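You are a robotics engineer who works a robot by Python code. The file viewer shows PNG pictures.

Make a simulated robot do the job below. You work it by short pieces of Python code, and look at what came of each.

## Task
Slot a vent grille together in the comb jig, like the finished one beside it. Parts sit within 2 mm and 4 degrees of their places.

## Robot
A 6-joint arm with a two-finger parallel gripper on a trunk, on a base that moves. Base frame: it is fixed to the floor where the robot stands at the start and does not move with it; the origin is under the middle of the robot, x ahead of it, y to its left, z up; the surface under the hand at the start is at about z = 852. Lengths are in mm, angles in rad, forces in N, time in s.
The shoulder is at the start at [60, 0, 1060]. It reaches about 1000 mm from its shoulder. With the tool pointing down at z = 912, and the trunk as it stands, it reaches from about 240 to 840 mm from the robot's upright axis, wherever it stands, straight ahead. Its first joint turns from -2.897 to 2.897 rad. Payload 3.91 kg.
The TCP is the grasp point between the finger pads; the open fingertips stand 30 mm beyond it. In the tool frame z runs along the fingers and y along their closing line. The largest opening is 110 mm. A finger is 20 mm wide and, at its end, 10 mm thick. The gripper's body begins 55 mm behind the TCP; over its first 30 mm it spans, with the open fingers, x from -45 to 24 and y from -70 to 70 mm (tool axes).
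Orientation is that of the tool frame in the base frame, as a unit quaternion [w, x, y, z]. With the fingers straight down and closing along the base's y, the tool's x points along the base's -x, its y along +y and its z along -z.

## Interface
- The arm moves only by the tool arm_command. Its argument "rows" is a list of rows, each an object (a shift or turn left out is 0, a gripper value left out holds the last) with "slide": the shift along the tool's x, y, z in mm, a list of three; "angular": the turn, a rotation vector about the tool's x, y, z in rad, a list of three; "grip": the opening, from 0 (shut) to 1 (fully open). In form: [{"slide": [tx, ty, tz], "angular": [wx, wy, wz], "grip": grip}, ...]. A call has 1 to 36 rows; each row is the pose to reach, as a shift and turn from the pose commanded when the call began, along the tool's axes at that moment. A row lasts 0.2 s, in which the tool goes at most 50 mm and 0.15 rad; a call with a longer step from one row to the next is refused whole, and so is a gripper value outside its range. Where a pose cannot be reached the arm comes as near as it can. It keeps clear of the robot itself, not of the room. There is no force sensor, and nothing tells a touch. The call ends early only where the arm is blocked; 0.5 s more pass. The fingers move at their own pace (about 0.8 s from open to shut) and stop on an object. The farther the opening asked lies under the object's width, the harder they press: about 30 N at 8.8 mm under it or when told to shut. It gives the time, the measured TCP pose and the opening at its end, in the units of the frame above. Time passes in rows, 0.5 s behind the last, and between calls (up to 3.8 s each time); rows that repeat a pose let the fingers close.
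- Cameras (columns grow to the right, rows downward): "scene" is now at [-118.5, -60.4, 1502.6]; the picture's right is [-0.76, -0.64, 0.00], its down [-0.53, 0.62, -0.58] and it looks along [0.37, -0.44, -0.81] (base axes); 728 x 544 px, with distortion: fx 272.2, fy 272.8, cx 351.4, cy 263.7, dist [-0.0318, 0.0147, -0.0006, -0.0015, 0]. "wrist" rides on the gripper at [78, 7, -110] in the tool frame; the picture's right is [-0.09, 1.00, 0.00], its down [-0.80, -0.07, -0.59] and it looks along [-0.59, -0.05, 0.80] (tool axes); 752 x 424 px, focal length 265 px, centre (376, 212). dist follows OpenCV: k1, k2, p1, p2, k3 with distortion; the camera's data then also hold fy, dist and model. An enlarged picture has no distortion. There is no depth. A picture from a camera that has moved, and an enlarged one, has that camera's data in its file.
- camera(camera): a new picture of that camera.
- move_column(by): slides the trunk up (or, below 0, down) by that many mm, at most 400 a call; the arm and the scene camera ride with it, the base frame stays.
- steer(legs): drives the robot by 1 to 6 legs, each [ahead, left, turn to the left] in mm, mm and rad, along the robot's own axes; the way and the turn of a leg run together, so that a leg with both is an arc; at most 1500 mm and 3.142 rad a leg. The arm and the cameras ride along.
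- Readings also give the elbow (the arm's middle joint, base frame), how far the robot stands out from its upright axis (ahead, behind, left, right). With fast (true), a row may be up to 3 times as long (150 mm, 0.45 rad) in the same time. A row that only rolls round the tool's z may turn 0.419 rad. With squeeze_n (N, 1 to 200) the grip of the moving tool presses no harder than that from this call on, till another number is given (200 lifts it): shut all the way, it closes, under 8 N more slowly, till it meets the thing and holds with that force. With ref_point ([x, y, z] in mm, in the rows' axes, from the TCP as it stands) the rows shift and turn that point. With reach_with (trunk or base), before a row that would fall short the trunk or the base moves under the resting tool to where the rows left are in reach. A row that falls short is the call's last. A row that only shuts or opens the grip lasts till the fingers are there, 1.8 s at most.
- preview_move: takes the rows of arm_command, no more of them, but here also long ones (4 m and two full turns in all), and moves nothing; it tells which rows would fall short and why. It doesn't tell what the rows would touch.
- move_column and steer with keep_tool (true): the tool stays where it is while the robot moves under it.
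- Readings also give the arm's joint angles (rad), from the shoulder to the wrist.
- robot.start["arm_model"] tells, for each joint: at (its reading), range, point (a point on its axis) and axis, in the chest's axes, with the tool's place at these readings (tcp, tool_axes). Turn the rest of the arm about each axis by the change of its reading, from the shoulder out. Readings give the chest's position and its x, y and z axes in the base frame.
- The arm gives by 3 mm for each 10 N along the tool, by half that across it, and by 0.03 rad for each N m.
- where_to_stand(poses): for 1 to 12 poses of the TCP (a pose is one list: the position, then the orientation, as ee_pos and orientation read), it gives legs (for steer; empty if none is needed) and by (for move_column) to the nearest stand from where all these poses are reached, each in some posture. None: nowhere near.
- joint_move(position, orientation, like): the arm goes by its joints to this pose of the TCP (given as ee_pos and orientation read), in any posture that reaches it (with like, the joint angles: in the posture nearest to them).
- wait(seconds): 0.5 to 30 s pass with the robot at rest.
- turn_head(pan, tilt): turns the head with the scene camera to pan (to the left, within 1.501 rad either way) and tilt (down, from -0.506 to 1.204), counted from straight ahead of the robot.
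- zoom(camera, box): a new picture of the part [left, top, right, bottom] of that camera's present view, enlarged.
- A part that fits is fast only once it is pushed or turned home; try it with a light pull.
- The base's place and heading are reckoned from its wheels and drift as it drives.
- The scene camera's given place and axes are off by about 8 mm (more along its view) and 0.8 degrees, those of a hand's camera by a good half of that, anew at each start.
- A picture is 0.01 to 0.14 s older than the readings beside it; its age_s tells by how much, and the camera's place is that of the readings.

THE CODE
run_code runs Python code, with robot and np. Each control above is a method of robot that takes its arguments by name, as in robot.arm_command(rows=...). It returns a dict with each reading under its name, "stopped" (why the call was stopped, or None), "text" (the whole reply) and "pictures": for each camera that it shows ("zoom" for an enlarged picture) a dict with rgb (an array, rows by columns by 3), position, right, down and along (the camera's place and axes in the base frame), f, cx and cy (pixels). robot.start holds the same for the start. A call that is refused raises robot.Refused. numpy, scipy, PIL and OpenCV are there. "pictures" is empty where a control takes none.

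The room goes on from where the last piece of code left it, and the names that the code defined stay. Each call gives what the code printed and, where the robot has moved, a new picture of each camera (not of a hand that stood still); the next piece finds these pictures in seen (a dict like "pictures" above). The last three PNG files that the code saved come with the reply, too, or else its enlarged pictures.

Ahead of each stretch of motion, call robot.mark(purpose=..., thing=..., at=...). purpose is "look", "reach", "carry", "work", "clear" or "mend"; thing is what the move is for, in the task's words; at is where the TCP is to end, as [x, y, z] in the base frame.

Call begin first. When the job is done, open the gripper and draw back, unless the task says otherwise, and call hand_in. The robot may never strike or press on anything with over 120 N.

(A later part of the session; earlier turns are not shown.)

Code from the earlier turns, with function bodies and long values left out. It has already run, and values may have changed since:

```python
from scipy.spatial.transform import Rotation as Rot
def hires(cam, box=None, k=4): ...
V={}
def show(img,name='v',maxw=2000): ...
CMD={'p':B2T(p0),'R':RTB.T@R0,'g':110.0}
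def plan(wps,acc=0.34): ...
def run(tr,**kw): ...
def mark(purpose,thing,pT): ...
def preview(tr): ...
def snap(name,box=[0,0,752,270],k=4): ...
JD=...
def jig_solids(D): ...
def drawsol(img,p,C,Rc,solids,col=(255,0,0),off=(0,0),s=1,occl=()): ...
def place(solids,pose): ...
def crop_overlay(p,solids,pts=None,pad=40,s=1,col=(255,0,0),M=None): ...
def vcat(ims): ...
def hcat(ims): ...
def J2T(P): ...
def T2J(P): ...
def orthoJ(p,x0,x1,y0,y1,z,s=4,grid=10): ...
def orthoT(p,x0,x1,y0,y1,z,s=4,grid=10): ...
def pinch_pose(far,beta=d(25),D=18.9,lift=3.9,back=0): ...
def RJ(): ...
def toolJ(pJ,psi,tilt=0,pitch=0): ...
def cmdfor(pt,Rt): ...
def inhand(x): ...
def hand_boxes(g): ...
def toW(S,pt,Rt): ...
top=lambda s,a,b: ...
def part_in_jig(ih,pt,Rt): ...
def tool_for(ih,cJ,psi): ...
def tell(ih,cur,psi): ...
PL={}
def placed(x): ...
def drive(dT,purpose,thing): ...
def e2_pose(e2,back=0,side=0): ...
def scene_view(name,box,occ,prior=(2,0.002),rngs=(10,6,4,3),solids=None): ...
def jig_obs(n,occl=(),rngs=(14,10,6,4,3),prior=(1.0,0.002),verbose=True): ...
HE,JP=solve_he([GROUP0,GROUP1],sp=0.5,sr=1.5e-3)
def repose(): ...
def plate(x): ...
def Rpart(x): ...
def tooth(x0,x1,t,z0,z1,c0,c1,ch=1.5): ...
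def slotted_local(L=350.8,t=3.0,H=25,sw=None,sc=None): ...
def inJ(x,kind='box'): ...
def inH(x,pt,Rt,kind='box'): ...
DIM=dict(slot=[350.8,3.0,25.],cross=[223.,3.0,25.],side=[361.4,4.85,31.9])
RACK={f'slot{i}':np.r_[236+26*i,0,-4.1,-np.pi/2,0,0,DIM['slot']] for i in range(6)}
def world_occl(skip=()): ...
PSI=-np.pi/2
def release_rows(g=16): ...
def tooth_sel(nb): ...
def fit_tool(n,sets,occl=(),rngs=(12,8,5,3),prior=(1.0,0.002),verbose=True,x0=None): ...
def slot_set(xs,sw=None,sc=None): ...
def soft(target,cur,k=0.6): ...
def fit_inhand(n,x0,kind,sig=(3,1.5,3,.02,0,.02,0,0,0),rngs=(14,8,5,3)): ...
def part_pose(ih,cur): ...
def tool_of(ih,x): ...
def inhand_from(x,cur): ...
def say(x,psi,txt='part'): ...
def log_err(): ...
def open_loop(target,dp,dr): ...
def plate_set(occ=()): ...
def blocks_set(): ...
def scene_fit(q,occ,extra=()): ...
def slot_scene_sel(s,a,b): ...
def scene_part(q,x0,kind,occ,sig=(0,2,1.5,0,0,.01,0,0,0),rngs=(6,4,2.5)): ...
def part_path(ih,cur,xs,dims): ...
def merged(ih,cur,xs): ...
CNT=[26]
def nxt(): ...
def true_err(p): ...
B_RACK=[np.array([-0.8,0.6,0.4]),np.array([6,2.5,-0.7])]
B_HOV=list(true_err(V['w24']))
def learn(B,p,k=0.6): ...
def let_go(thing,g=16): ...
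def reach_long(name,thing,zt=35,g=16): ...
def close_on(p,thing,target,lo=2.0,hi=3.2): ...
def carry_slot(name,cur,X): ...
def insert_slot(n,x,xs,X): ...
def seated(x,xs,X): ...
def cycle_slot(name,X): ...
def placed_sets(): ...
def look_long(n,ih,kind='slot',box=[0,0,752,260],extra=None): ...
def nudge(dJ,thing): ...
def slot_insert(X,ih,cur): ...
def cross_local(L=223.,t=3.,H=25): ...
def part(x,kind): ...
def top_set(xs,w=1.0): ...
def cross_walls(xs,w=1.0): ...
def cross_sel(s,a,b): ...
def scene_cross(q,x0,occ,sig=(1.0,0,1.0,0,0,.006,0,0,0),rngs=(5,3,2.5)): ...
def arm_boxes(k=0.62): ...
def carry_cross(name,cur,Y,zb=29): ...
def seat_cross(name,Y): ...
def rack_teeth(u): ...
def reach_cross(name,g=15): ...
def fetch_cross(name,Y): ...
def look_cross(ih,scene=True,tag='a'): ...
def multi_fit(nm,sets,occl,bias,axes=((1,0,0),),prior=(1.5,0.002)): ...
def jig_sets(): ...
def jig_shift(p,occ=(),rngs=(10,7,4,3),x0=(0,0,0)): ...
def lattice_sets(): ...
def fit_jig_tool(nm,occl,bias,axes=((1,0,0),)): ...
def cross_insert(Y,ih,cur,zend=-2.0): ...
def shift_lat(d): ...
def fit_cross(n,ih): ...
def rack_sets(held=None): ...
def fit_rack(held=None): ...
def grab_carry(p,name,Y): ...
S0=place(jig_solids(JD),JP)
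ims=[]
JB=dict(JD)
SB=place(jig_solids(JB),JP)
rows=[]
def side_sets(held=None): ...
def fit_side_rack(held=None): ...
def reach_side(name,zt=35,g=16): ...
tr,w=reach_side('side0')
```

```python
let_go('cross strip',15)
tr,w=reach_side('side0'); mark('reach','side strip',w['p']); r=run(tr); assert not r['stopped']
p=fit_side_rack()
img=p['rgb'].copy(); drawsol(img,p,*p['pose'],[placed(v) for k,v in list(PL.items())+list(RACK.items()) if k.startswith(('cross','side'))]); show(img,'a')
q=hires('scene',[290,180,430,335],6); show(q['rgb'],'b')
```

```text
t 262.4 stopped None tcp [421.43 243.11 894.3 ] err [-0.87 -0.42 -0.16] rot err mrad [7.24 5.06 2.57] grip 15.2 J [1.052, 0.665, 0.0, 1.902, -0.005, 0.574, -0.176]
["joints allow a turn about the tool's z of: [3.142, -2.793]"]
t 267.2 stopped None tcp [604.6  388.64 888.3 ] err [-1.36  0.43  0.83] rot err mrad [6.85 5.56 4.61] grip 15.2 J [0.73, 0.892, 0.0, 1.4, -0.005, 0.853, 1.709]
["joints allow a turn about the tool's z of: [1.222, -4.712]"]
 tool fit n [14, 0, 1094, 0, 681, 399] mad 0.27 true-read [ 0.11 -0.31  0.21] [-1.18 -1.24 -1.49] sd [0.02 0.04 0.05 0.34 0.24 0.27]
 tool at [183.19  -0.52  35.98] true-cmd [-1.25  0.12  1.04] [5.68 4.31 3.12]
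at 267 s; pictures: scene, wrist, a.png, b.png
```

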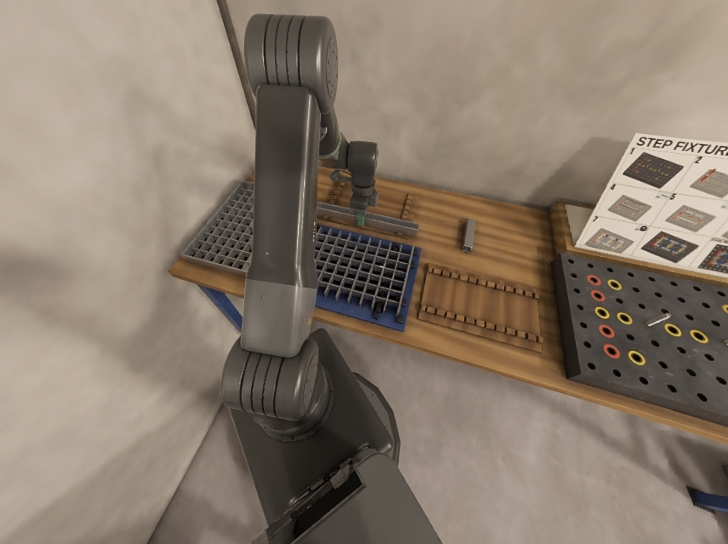

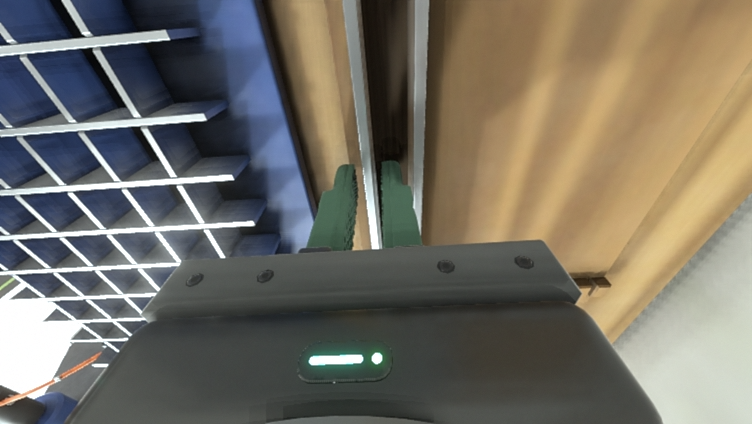

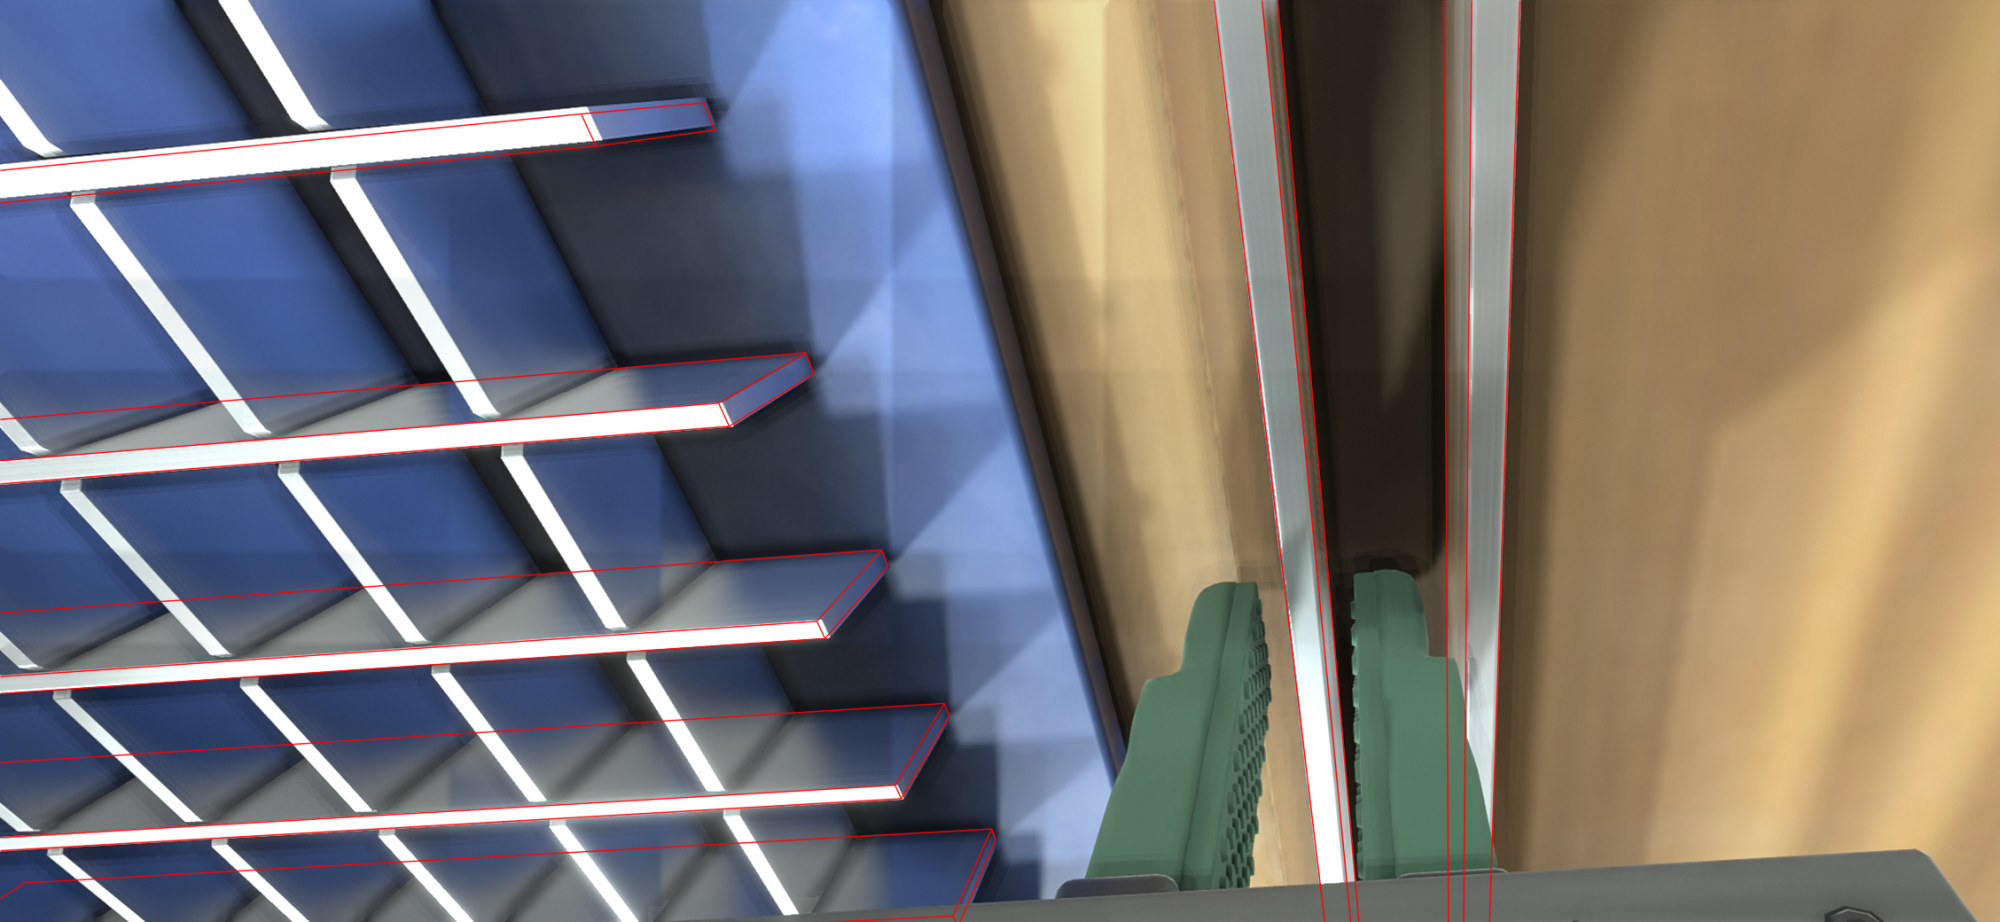

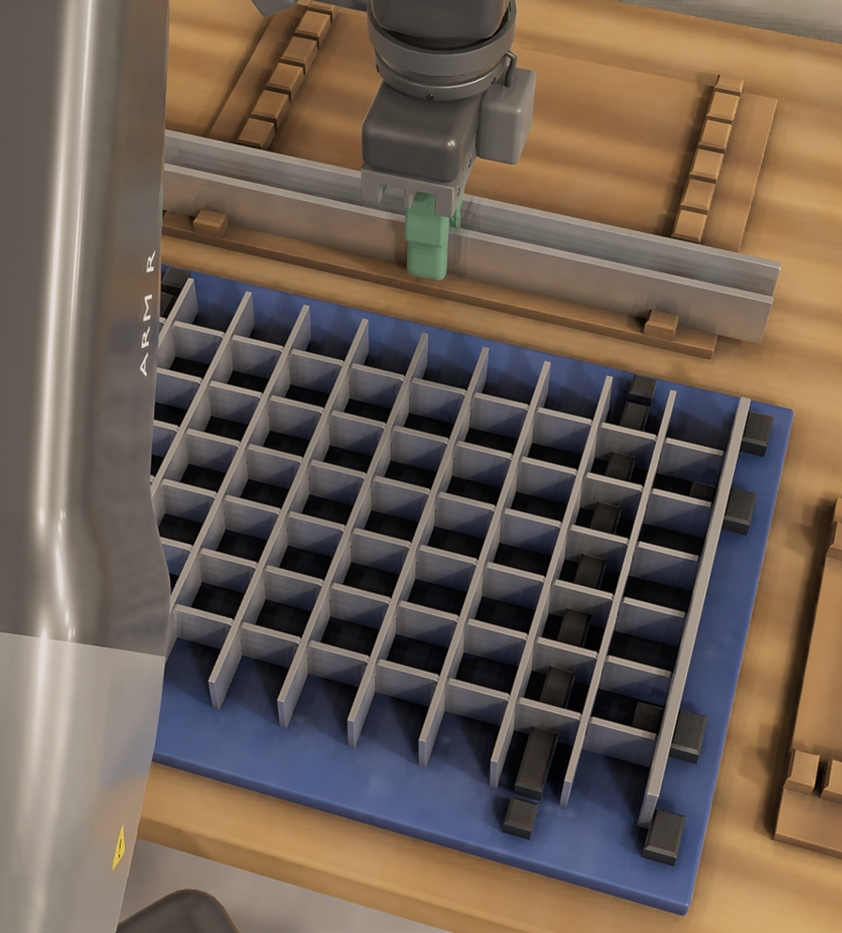

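```python
def scene_look(p,x=None,box=[290,185,430,335]):
    q=hires('scene',box,6); occ=toW(hand_boxes(5),*p['true'])+arm_boxes(0.7)+(inJ(x) if x is not None else [])
    scene_fit(q,occ+world_occl()); return q,toW(hand_boxes(5),*p['true'])+arm_boxes(0.7)
q,occ=scene_look(p)
for k in ('side0','side1'):
    xs,Mq=scene_part(q,RACK[k],'box',occ+world_occl(skip=(k,)),sig=(0.3,2,0.3,0,0,0,0,0,0)); say(xs,PSI,k)
learn(B_RACK,p,0.4)
close_on(p,'side strip',J2T([RACK['side0'][0],-0.3,35]),lo=3.5,hi=5.2)
p=fit_side_rack('side0'); cur=p['true']
def carry_side(name,cur,X,zb=36):
    g0=inhand_from(RACK[name],cur); g0[1]=0.05; g0[3]=0.002; g0[4]=0; say(g0,0,'in hand guess')
    hov=np.r_[X,0,zb,PSI,0,0,DIM['side']]; w=open_loop(tool_of(g0,hov),*B_HOV)
    up=J2T([0,0,-g0[2]+47])[2]
    tr=plan([dict(p=np.r_[CMD['p'][:2],up],v=20,b=10),dict(p=np.r_[w['p'][:2],up],R=w['R'],v=38,b=8),dict(p=w['p'],v=8)])
    RACK.pop(name); mark('carry','side strip',w['p']); r=run(tr); assert not r['stopped'] and r['grip_width']>3.3
    return g0
g0=carry_side('side0',cur,116.4)
```

```text
scene fit n [119, 186] mad 0.19 [-0.14  1.59 -1.96] [ 0.99  1.16 -2.09]
 scene part n 281 mad 0.21 sd [0.21 0.16 0.22] [0. 0. 0.]
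 side0 at [183.92   0.16  -4.39] yaw,lean,pitch mrad [0. 0. 0.]
 scene part n 135 mad 0.03 sd [0.22 0.19 0.21] [0. 0. 0.]
 side1 at [209.83   0.09  -4.37] yaw,lean,pitch mrad [0. 0. 0.]
 true-cmd [-1.25  0.12  1.04] [5.68 4.31 3.12]
t 268.2 stopped None tcp [604.73 388.79 888.5 ] err [-1.23  0.58  1.03] rot err mrad [ 4.82 -0.12 -3.56] grip 4.4 J [0.73, 0.89, 0.0, 1.403, -0.005, 0.845, 1.717]
["joints allow a turn about the tool's z of: [1.222, -4.712]"]
 tool fit n [9, 0, 1070, 0, 680, 237] mad 0.29 true-read [ 0.08 -0.27  0.18] [ 0.6  -1.77 -0.97] sd [0.02 0.04 0.04 0.35 0.25 0.28]
 tool at [183.28  -0.33  36.16] true-cmd [-1.15  0.31  1.21] [ 5.42 -1.89 -4.52]
 in hand guess at [ -0.43   0.05 -40.26] yaw,lean,pitch mrad [2.   0.   2.47]
t 270.2 stopped None tcp [536.55 388.55 927.9 ] err [-1.92 -0.03 -0.27] rot err mrad [8.43 1.16 0.28] grip 4.4 J [0.71, 0.714, 0.0, 1.613, -0.002, 0.812, 1.735]
["joints allow a turn about the tool's z of: [1.222, -4.712]"]
at 270 s; pictures: scene, wrist, 1368_zoom.png, 1369_zoom.png, 1370_zoom.png
```

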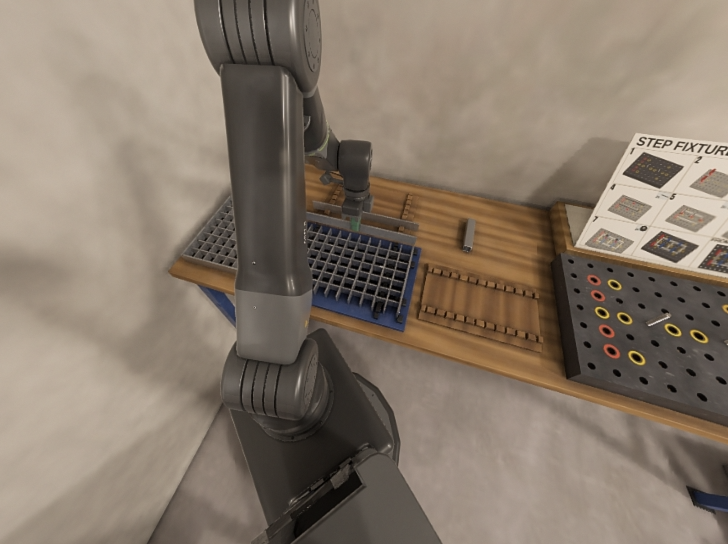

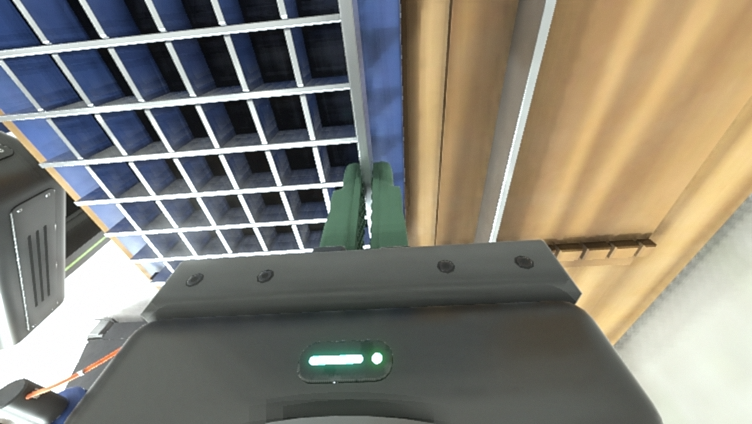

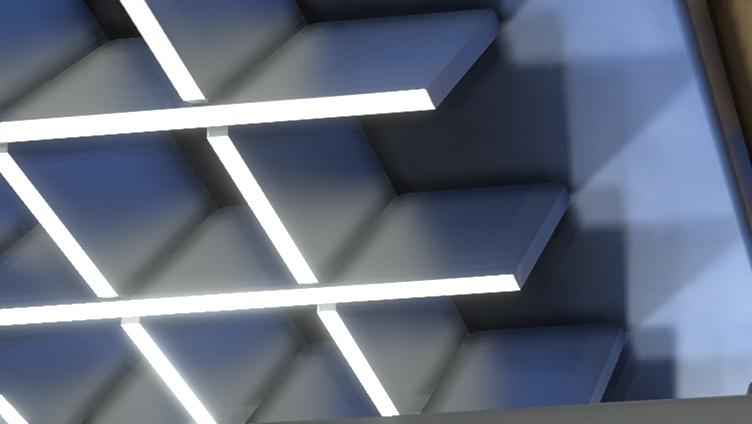

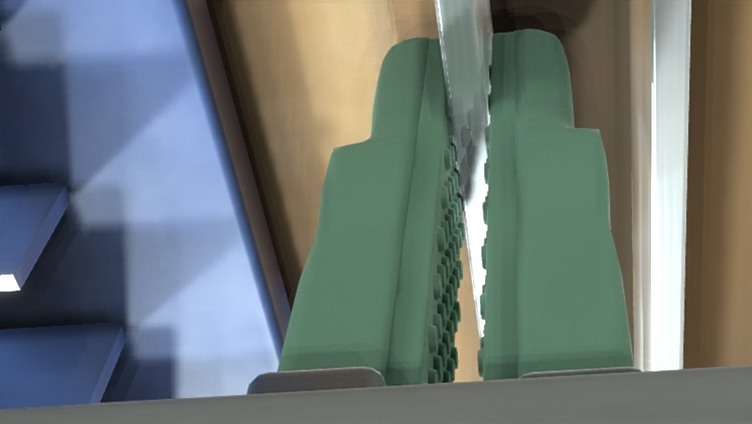

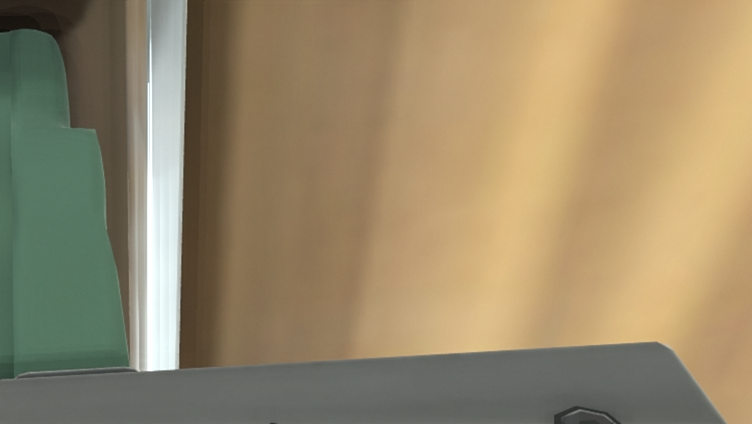

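```python
def look_side(ih,box=[0,0,564,260],sbox=[290,185,430,335],sig=(0,2,1.5,0,0,.01,0,0,0)):
    n=nxt(); nm='w%d'%n; p=snap(nm,box,4)
    ih,M,pp=fit_inhand(nm,ih,'box',sig=(0,1.5,0,.02,0,0,0,0,0),rngs=(8,5,3))
    hp=inH(ih,*p['tcp'])
    multi_fit(nm,side_sets(),hp,B_HOV[0],axes=((1,0,0),(0,1,0)))
    x=part_pose(ih,p['true']); say(x,PSI,'wrist: strip'); print('  true-cmd',*true_err(p))
    q,occ=scene_look(p,x,sbox); V['s%d'%n]=q
    xs,Mq=scene_part(q,x,'box',occ+world_occl()+place(jig_solids(JD),JP),sig=sig); say(xs,PSI,'scene: strip')
    show(vcat([crop_overlay(q,[],pts=np.vstack(inJ(xs)),s=2.4,pad=30,M=Mq),crop_overlay(q,inJ(x),pts=np.vstack(inJ(xs)),s=2.4,pad=30)]),'b')
    img=p['rgb'].copy(); drawsol(img,p,*p['pose'],inJ(x)+[placed(v) for k,v in PL.items() if k.startswith('cross')]); c=int(p['cx'])
    show(hcat([p['rgb'][:,max(c-450,0):c+250],img[:,max(c-450,0):c+250]]),'a')
    return p,ih,x,xs
p,ih,x,xs=look_side(g0)
```

```text
in hand [ -0.43   0.01 -40.26] yaw,lean,pitch [2.6  0.   2.47] n 396 mad 0.52 sd [0.   0.02 0.  ] [0.28 0.   0.  ]
 tool fit n [180, 0, 1953, 0, 1299, 239] mad 0.23 true-read [-0.24 -0.6   1.18] [-1.66 -2.51 -2.94] sd [0.01 0.03 0.02 0.24 0.13 0.16]
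 wrist: strip at [114.97  -0.31  36.31] yaw,lean,pitch mrad [-1.49  4.2   2.19]
  true-cmd [-2.16 -0.62  0.92] [ 6.78 -1.36 -2.65]
 scene fit n [118, 192] mad 0.19 [-0.31  1.55 -1.93] [ 0.94  1.46 -2.24]
 scene part n 309 mad 0.39 sd [0.   0.13 0.06] [0.   0.   0.63]
 scene: strip at [114.97   0.25  36.19] yaw,lean,pitch mrad [-1.49  4.2   2.39]
at 270 s; pictures: b.png, a.png
```

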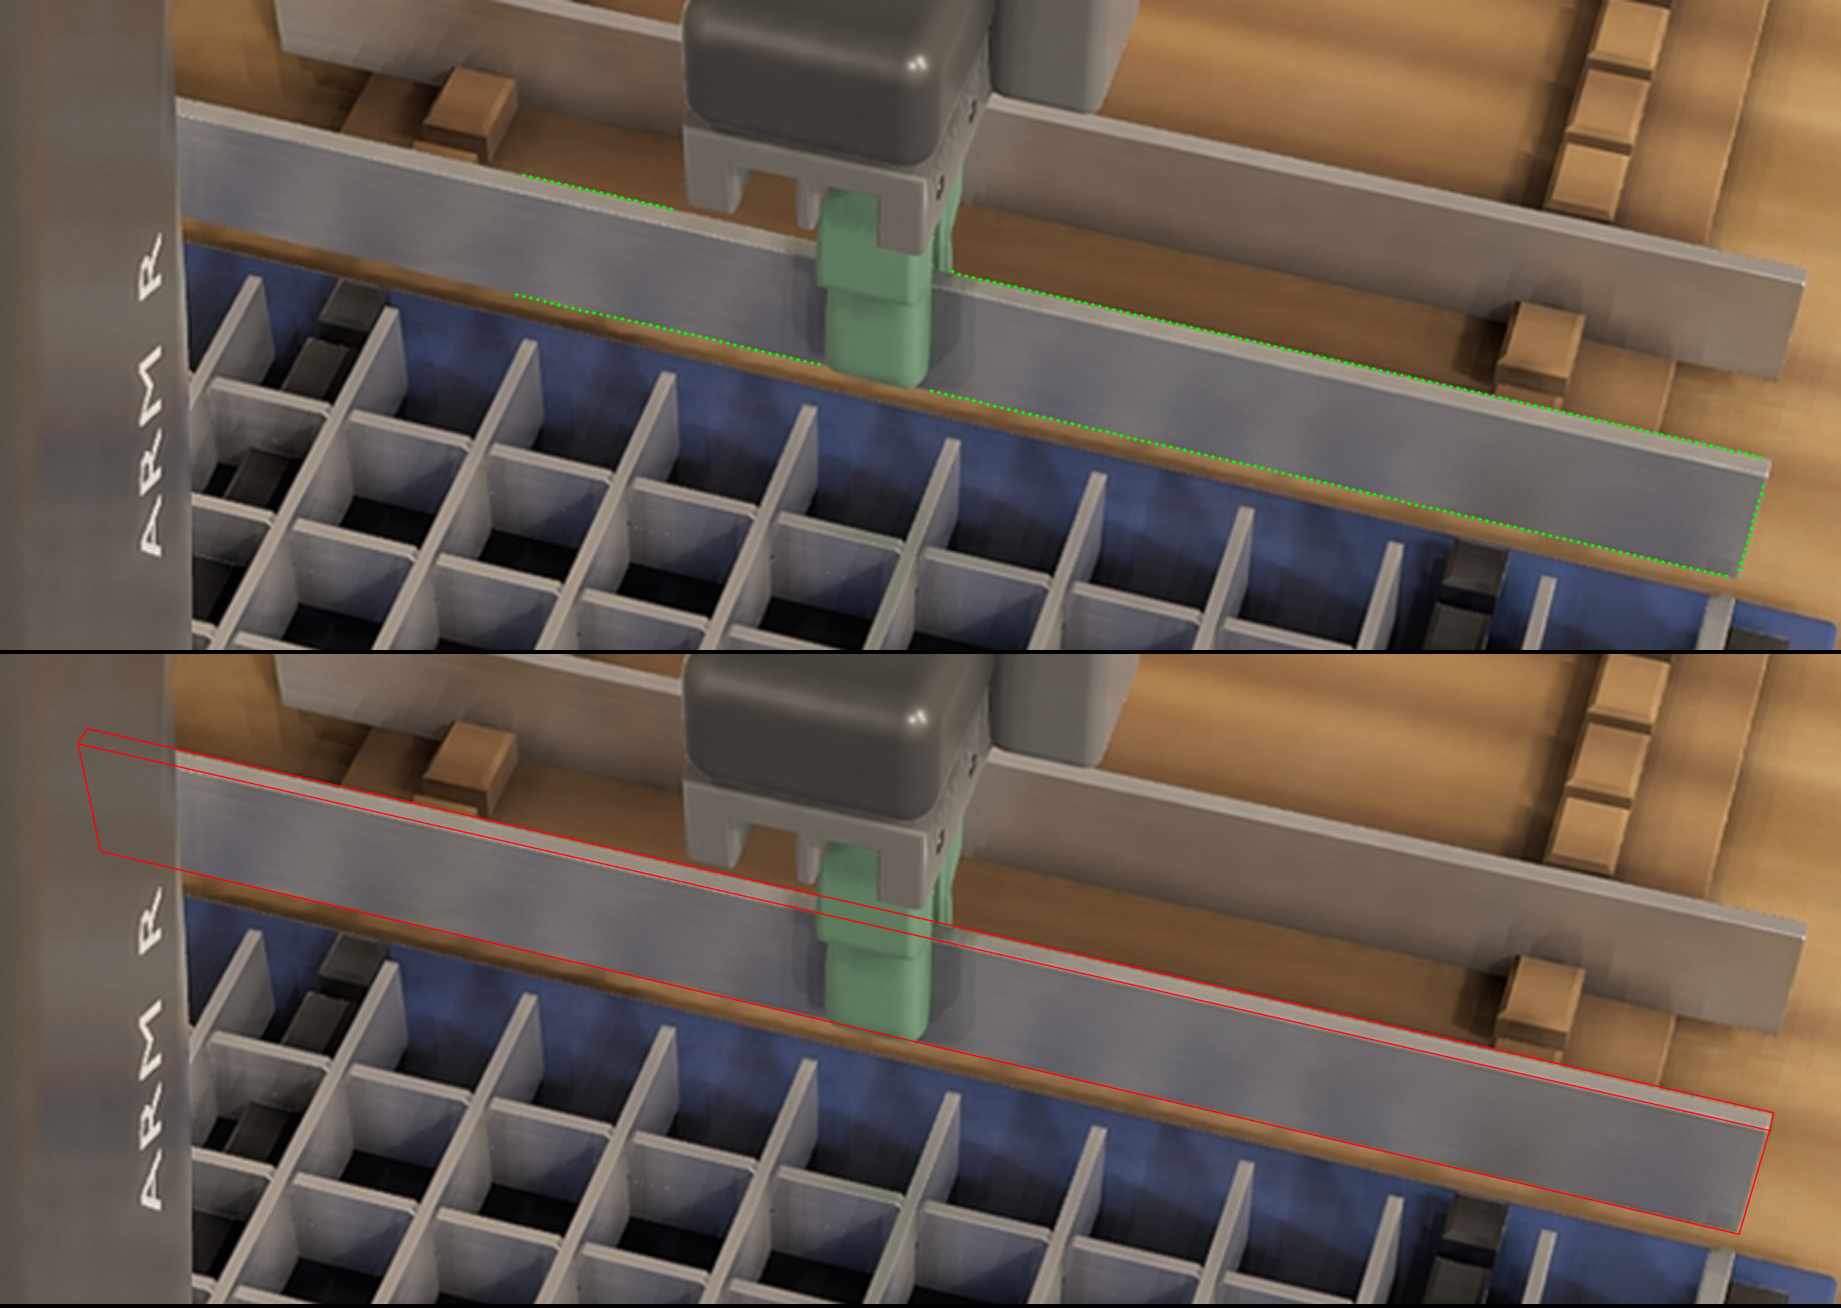

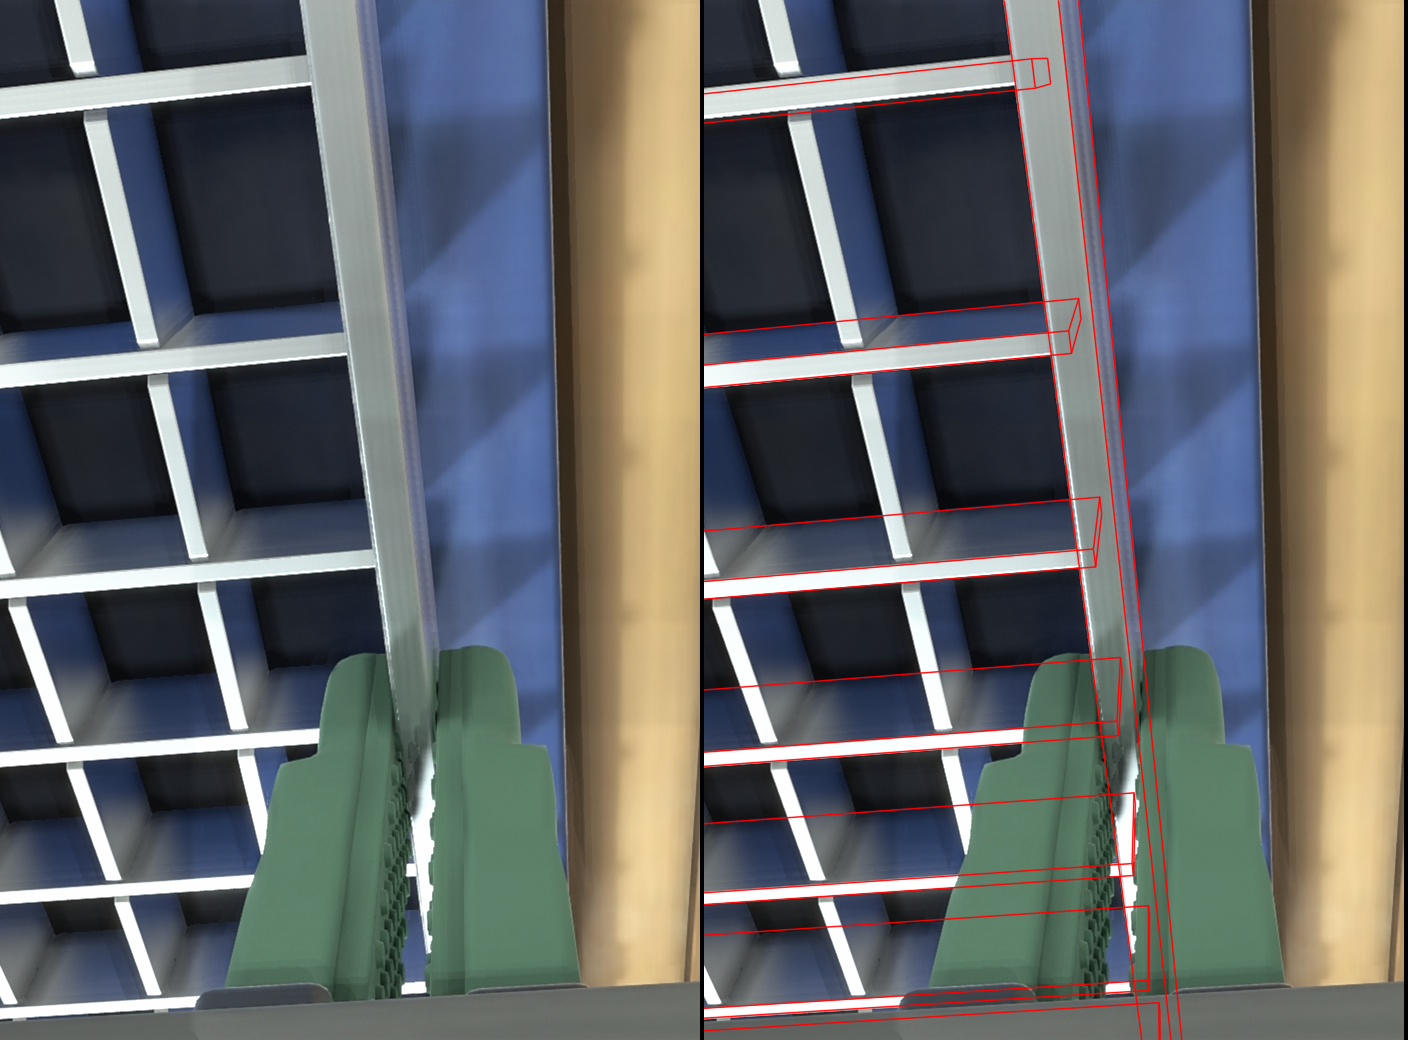

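```python
def side_insert(s,ih,cur,zend=-1.6):
    x=part_pose(ih,cur); a=np.array([PSI,0,0])+(x[3:6]-[PSI,0,0])*0.35
    return part_path(ih,cur,[([s*115.5,0,33,*a],3.5,1),([s*115.5,0,21,*a],6,2),([s*114.2,0,13,*a],4.5,1.5),([s*114.05,0,7,*a],4,1),([s*114.0,0,zend,*a],4.5,0)],DIM['side'])
xm=(x+xs)/2; ih=inhand_from(xm,p['true']); learn(B_HOV,p,0.3)
tr=plan(side_insert(1,ih,p['true'])); print(len(tr)); mark('carry','side strip',tr[-1][0]); r=run(tr)
p,ih,x,xs=look_side(ih)
```

```text
true-cmd [-2.16 -0.62  0.92] [ 6.78 -1.36 -2.65]
9
t 272.4 stopped None tcp [536.35 388.46 895.2 ] err [-1.27 -0.12  4.88] rot err mrad [11.98  4.07 -0.73] grip 4.4 J [0.71, 0.782, 0.0, 1.62, 0.002, 0.744, 1.73]
["joints allow a turn about the tool's z of: [1.222, -4.712]"]
 in hand [ -0.71  -0.01 -40.32] yaw,lean,pitch [ 3.3  -0.    2.58] n 413 mad 0.68 sd [0.   0.01 0.  ] [0.25 0.   0.  ]
 tool fit n [155, 0, 1825, 0, 1010, 132] mad 0.24 true-read [-0.26 -0.51  1.22] [-1.97 -2.89 -1.62] sd [0.01 0.02 0.02 0.24 0.12 0.16]
 wrist: strip at [114.5    0.11   3.59] yaw,lean,pitch mrad [ 0.52 -1.05  4.05]
  true-cmd [-1.54 -0.63  6.11] [10.01  1.17 -2.34]
 scene fit n [112, 128] mad 0.23 [-0.34  1.53 -1.79] [ 0.81  1.44 -2.18]
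 scene part n 235 mad 0.32 sd [0.   2.   0.09] [0.   0.   0.75]
 scene: strip at [114.5    0.12   3.49] yaw,lean,pitch mrad [ 0.52 -1.05 23.27]
at 272 s; pictures: scene, wrist, b.png, a.png
```

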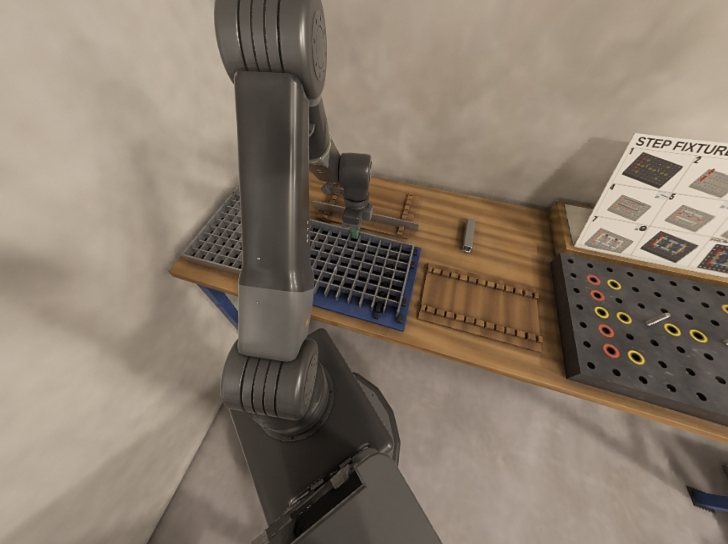

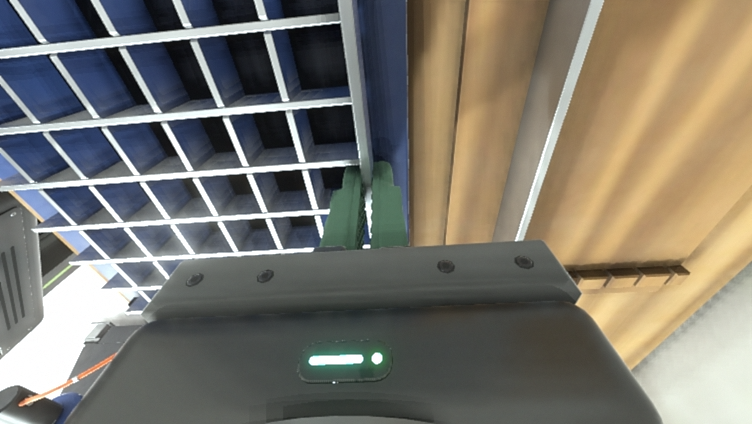

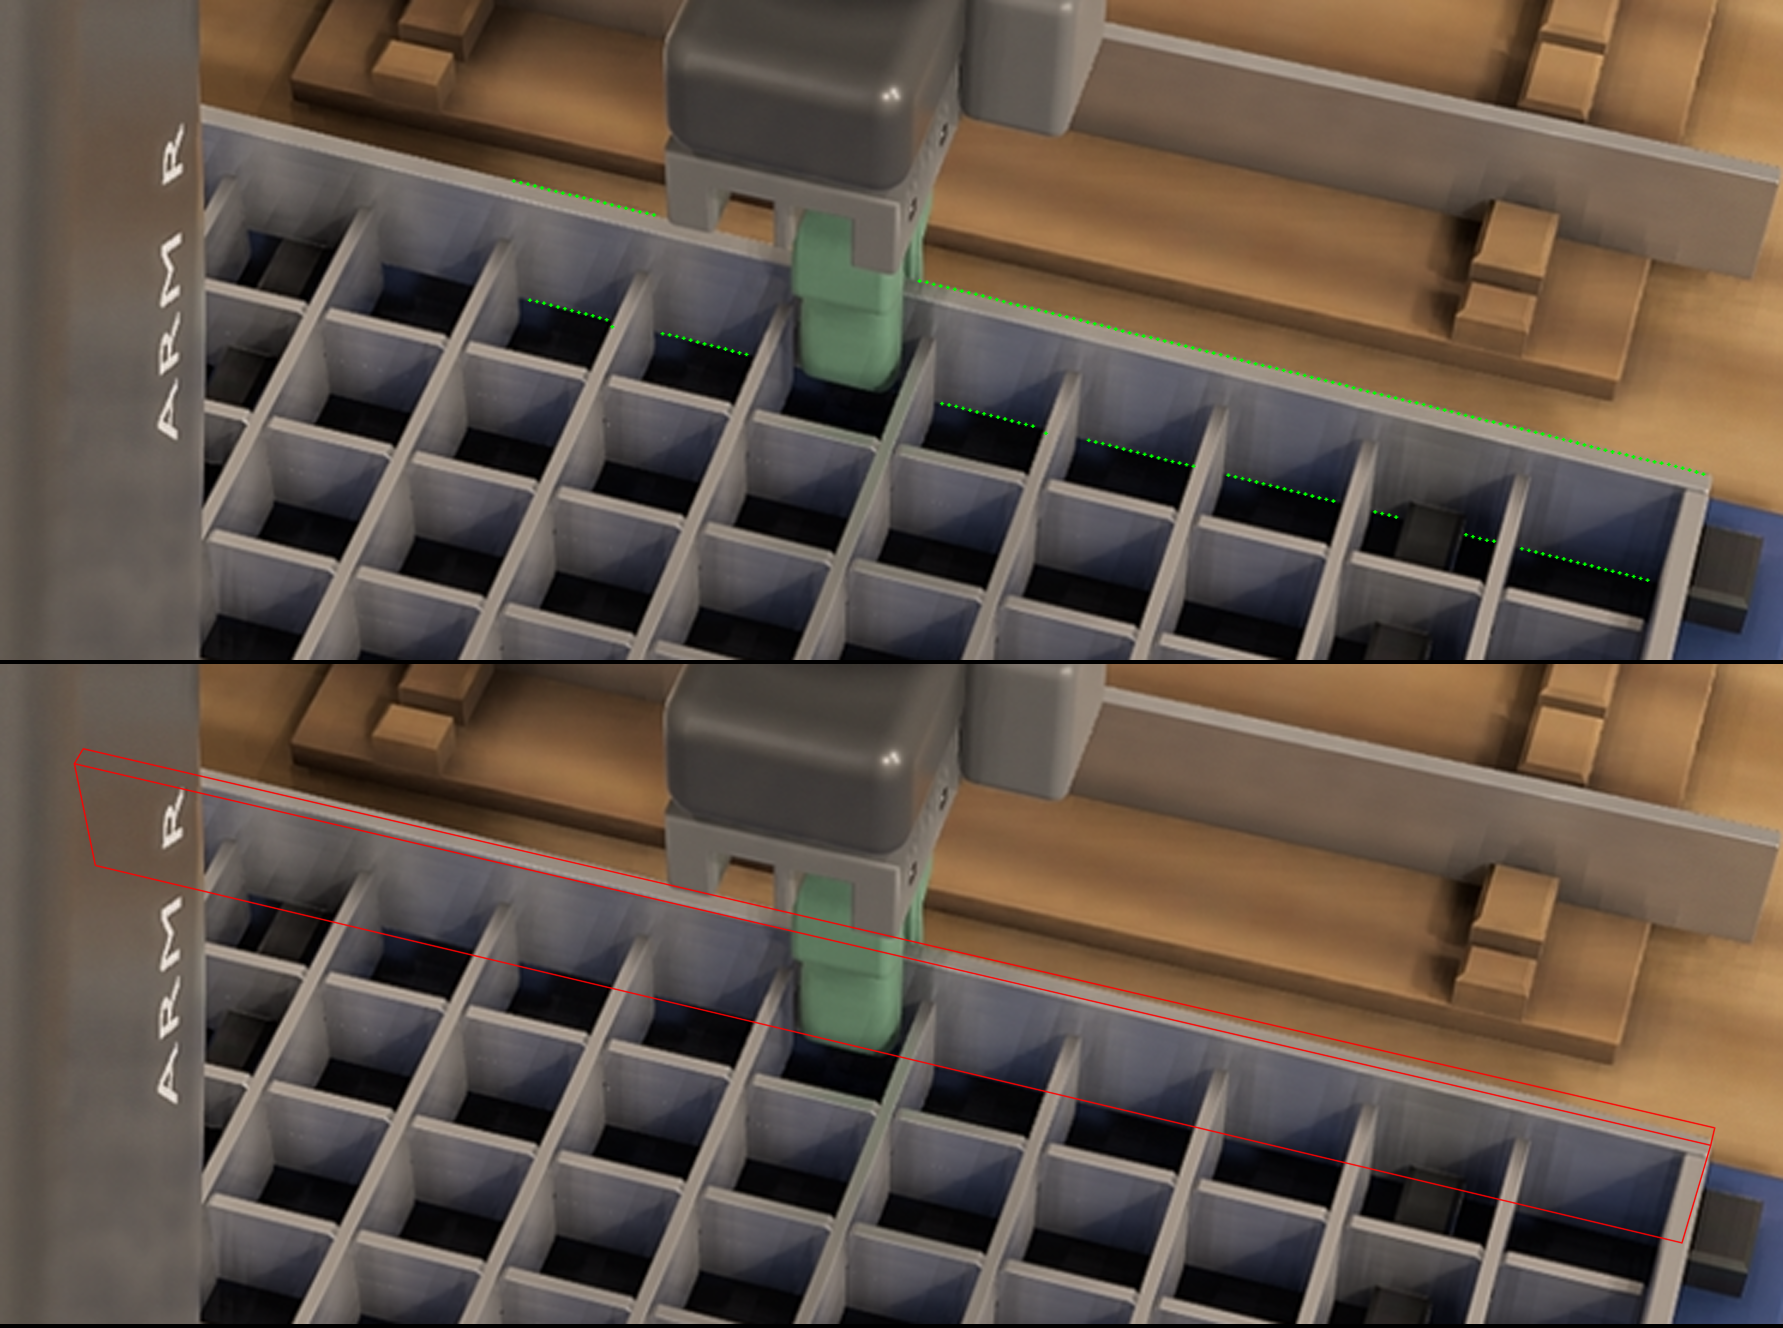

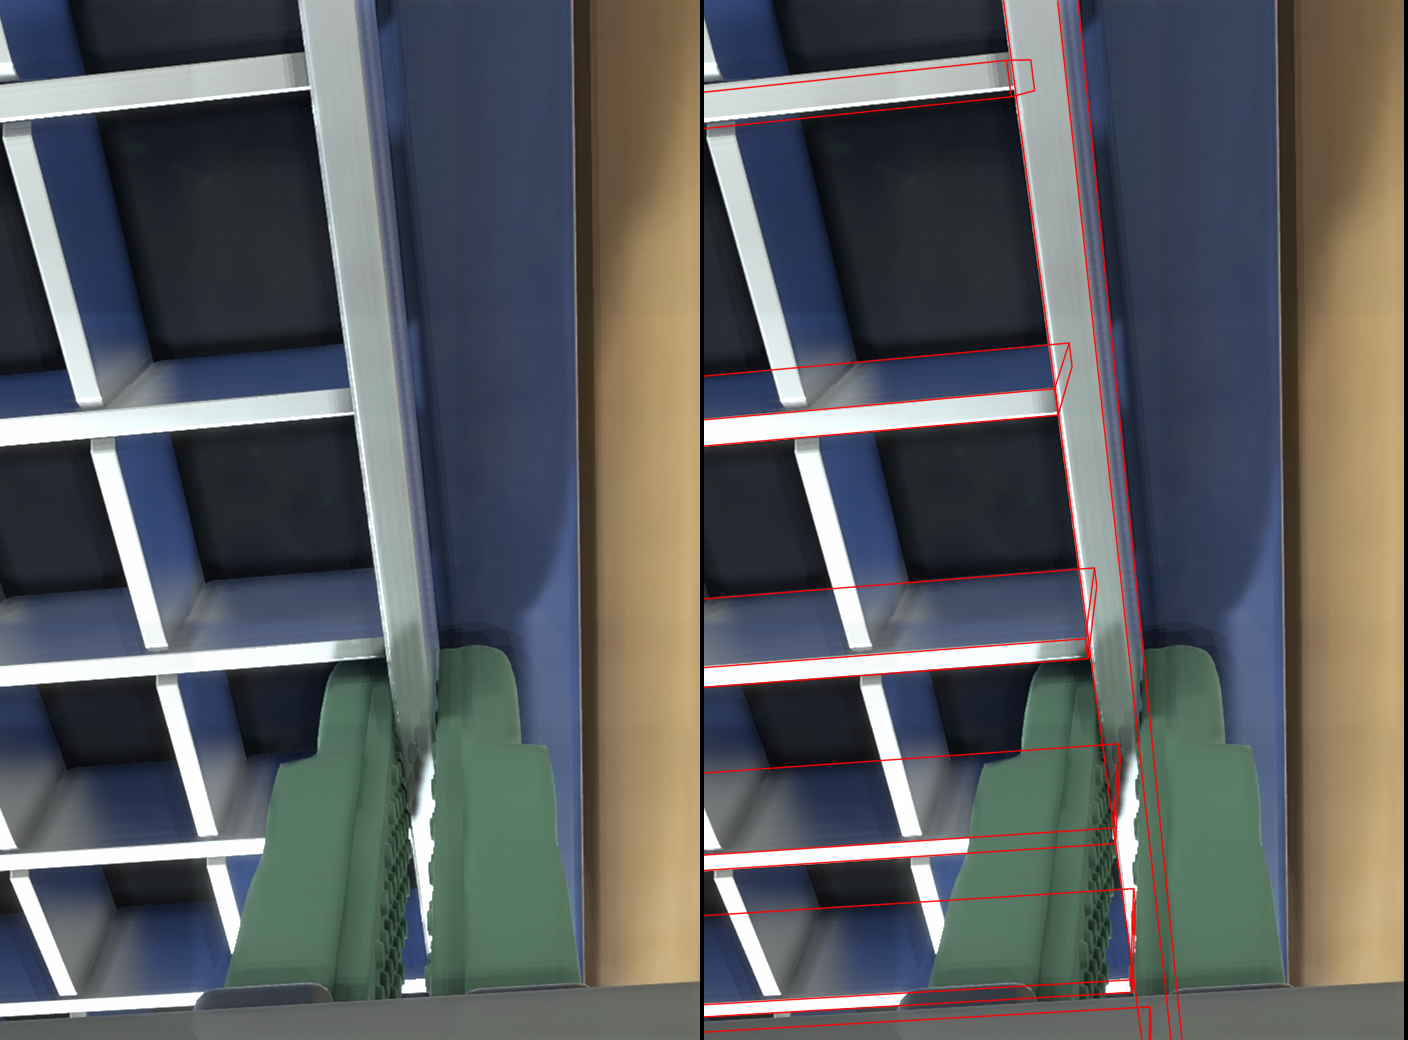

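```python
q=V['s%d'%CNT[0]]
pts=J2T(np.array([[100,-160,0],[100,-196,0],[120,-160,34],[120,-196,34]],float))
ims=[crop_overlay(q,[],pts=pts,s=7,pad=8)]
for dy in (0.12,0.9):
    xx=xs.copy(); xx[1]=dy
    ims.append(crop_overlay(q,inJ(xx)+[placed(PL['endR'])]+place(jig_solids(JD),JP),pts=pts,s=7,pad=8))
show(hcat(ims),'a')
show(orthoJ(q,100,125,-195,-165,32,s=30,grid=2),'b')
```

```text
at 272 s; pictures: a.png, b.png
```

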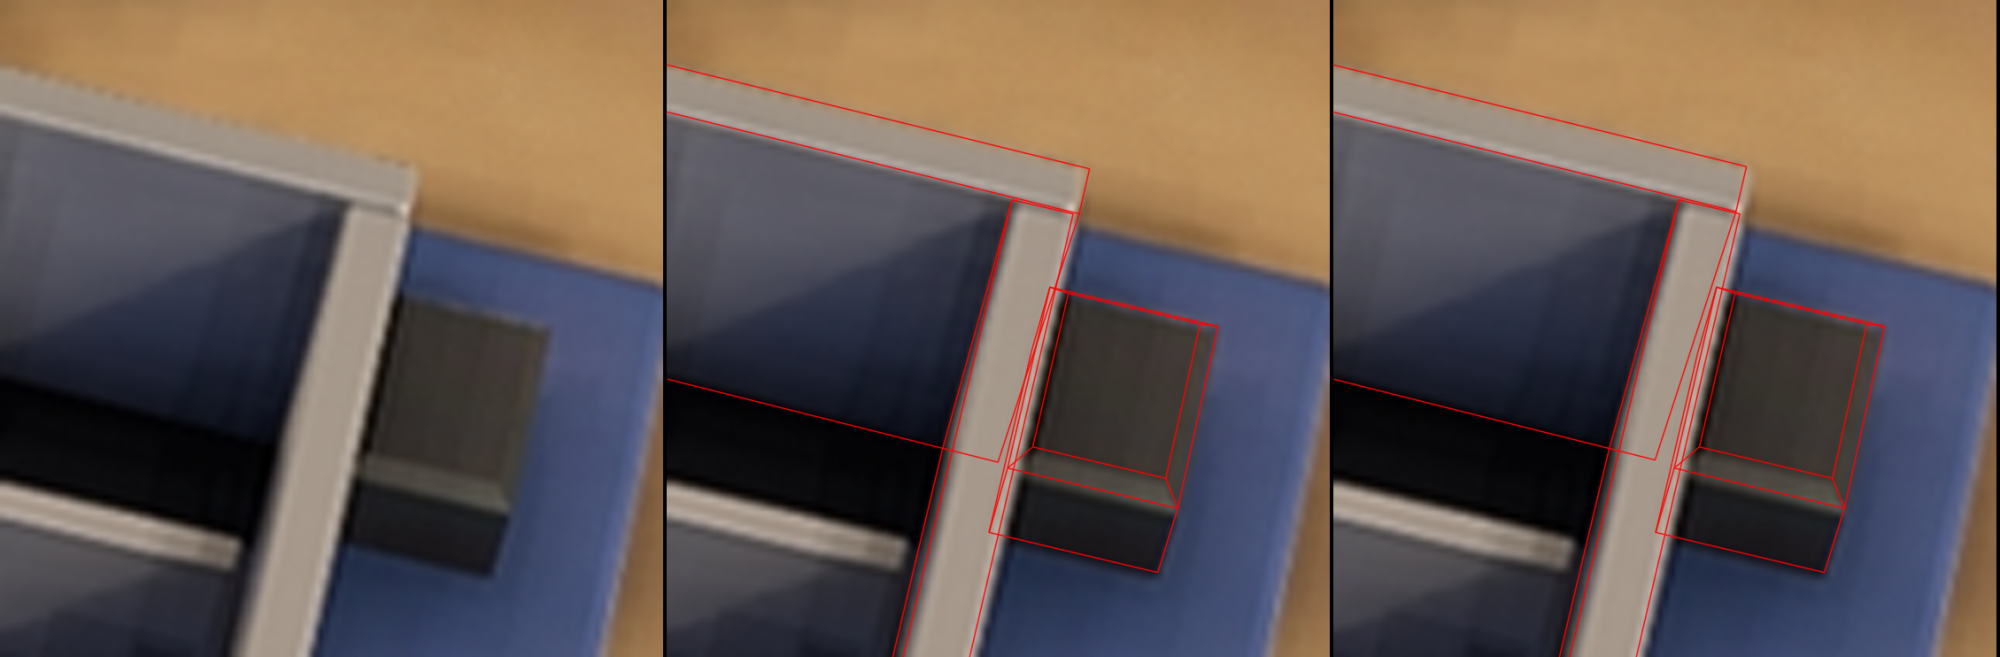

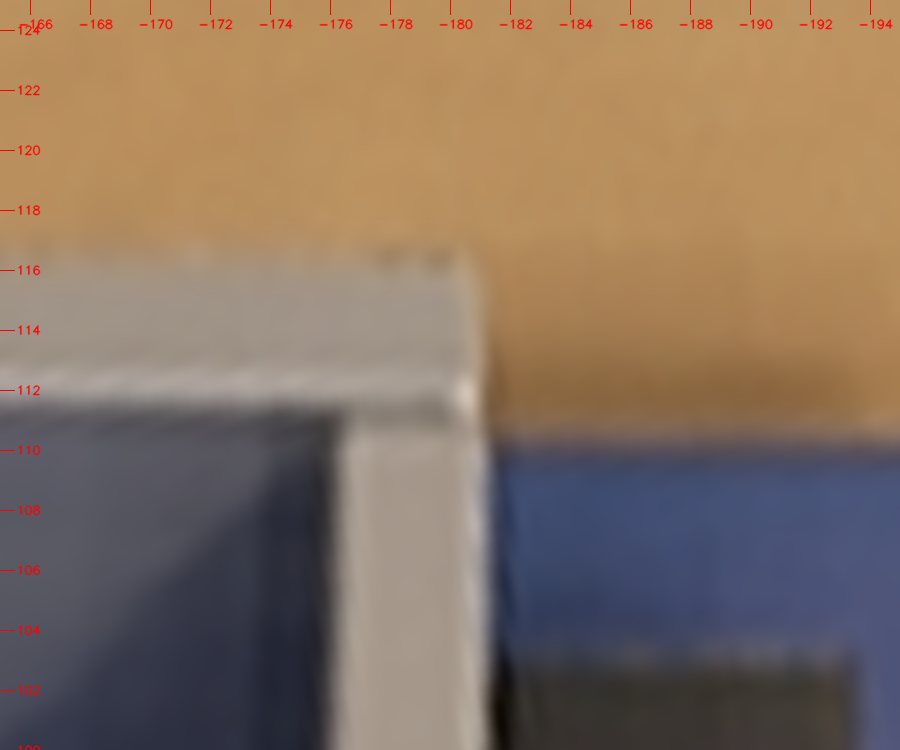

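```python
P0=CMD['p'].copy(); J=lambda d:RJ()@np.array(d,float)
tr=plan([dict(p=P0+J([-0.2,-0.7,4.0]),v=4,b=0.3),dict(p=P0+J([-0.3,-1.2,3.6]),v=2,b=0.3),dict(p=P0+J([-0.3,-0.7,-0.3]),v=2)]); print(len(tr))
mark('mend','side strip',tr[-1][0]); r=run(tr)
p,ih,x,xs=look_side(ih,sig=(0,2,1.5,0,0,.02,0,0,0))
```

```text
4
t 273.6 stopped None tcp [535.83 387.85 893.  ] err [-1.49 -0.03  2.98] rot err mrad [-3.23  3.2  -2.61] grip 4.4 J [0.705, 0.787, 0.0, 1.628, -0.021, 0.73, 1.752]
["joints allow a turn about the tool's z of: [1.222, -4.712]"]
 in hand [ -0.71  -0.02 -40.32] yaw,lean,pitch [ 2.81 -0.    2.58] n 394 mad 0.68 sd [0.   0.02 0.  ] [0.28 0.   0.  ]
 tool fit n [155, 0, 1777, 0, 1011, 113] mad 0.23 true-read [ 0.23  0.02 -0.56] [-2.59 -3.43  0.75] sd [0.01 0.02 0.02 0.23 0.12 0.16]
 wrist: strip at [114.53  -0.6   -0.4 ] yaw,lean,pitch mrad [  0.49   0.28 -11.78]
  true-cmd [-1.26 -0.01  2.42] [-5.82 -0.24 -1.87]
 scene fit n [112, 129] mad 0.25 [-0.35  1.66 -1.71] [ 0.91  1.5  -2.29]
 scene part n 234 mad 0.30 sd [0.   2.   0.07] [0.   0.   0.74]
 scene: strip at [114.53  -0.59  -0.51] yaw,lean,pitch mrad [0.49 0.28 0.99]
at 274 s; pictures: scene, wrist, b.png, a.png
```

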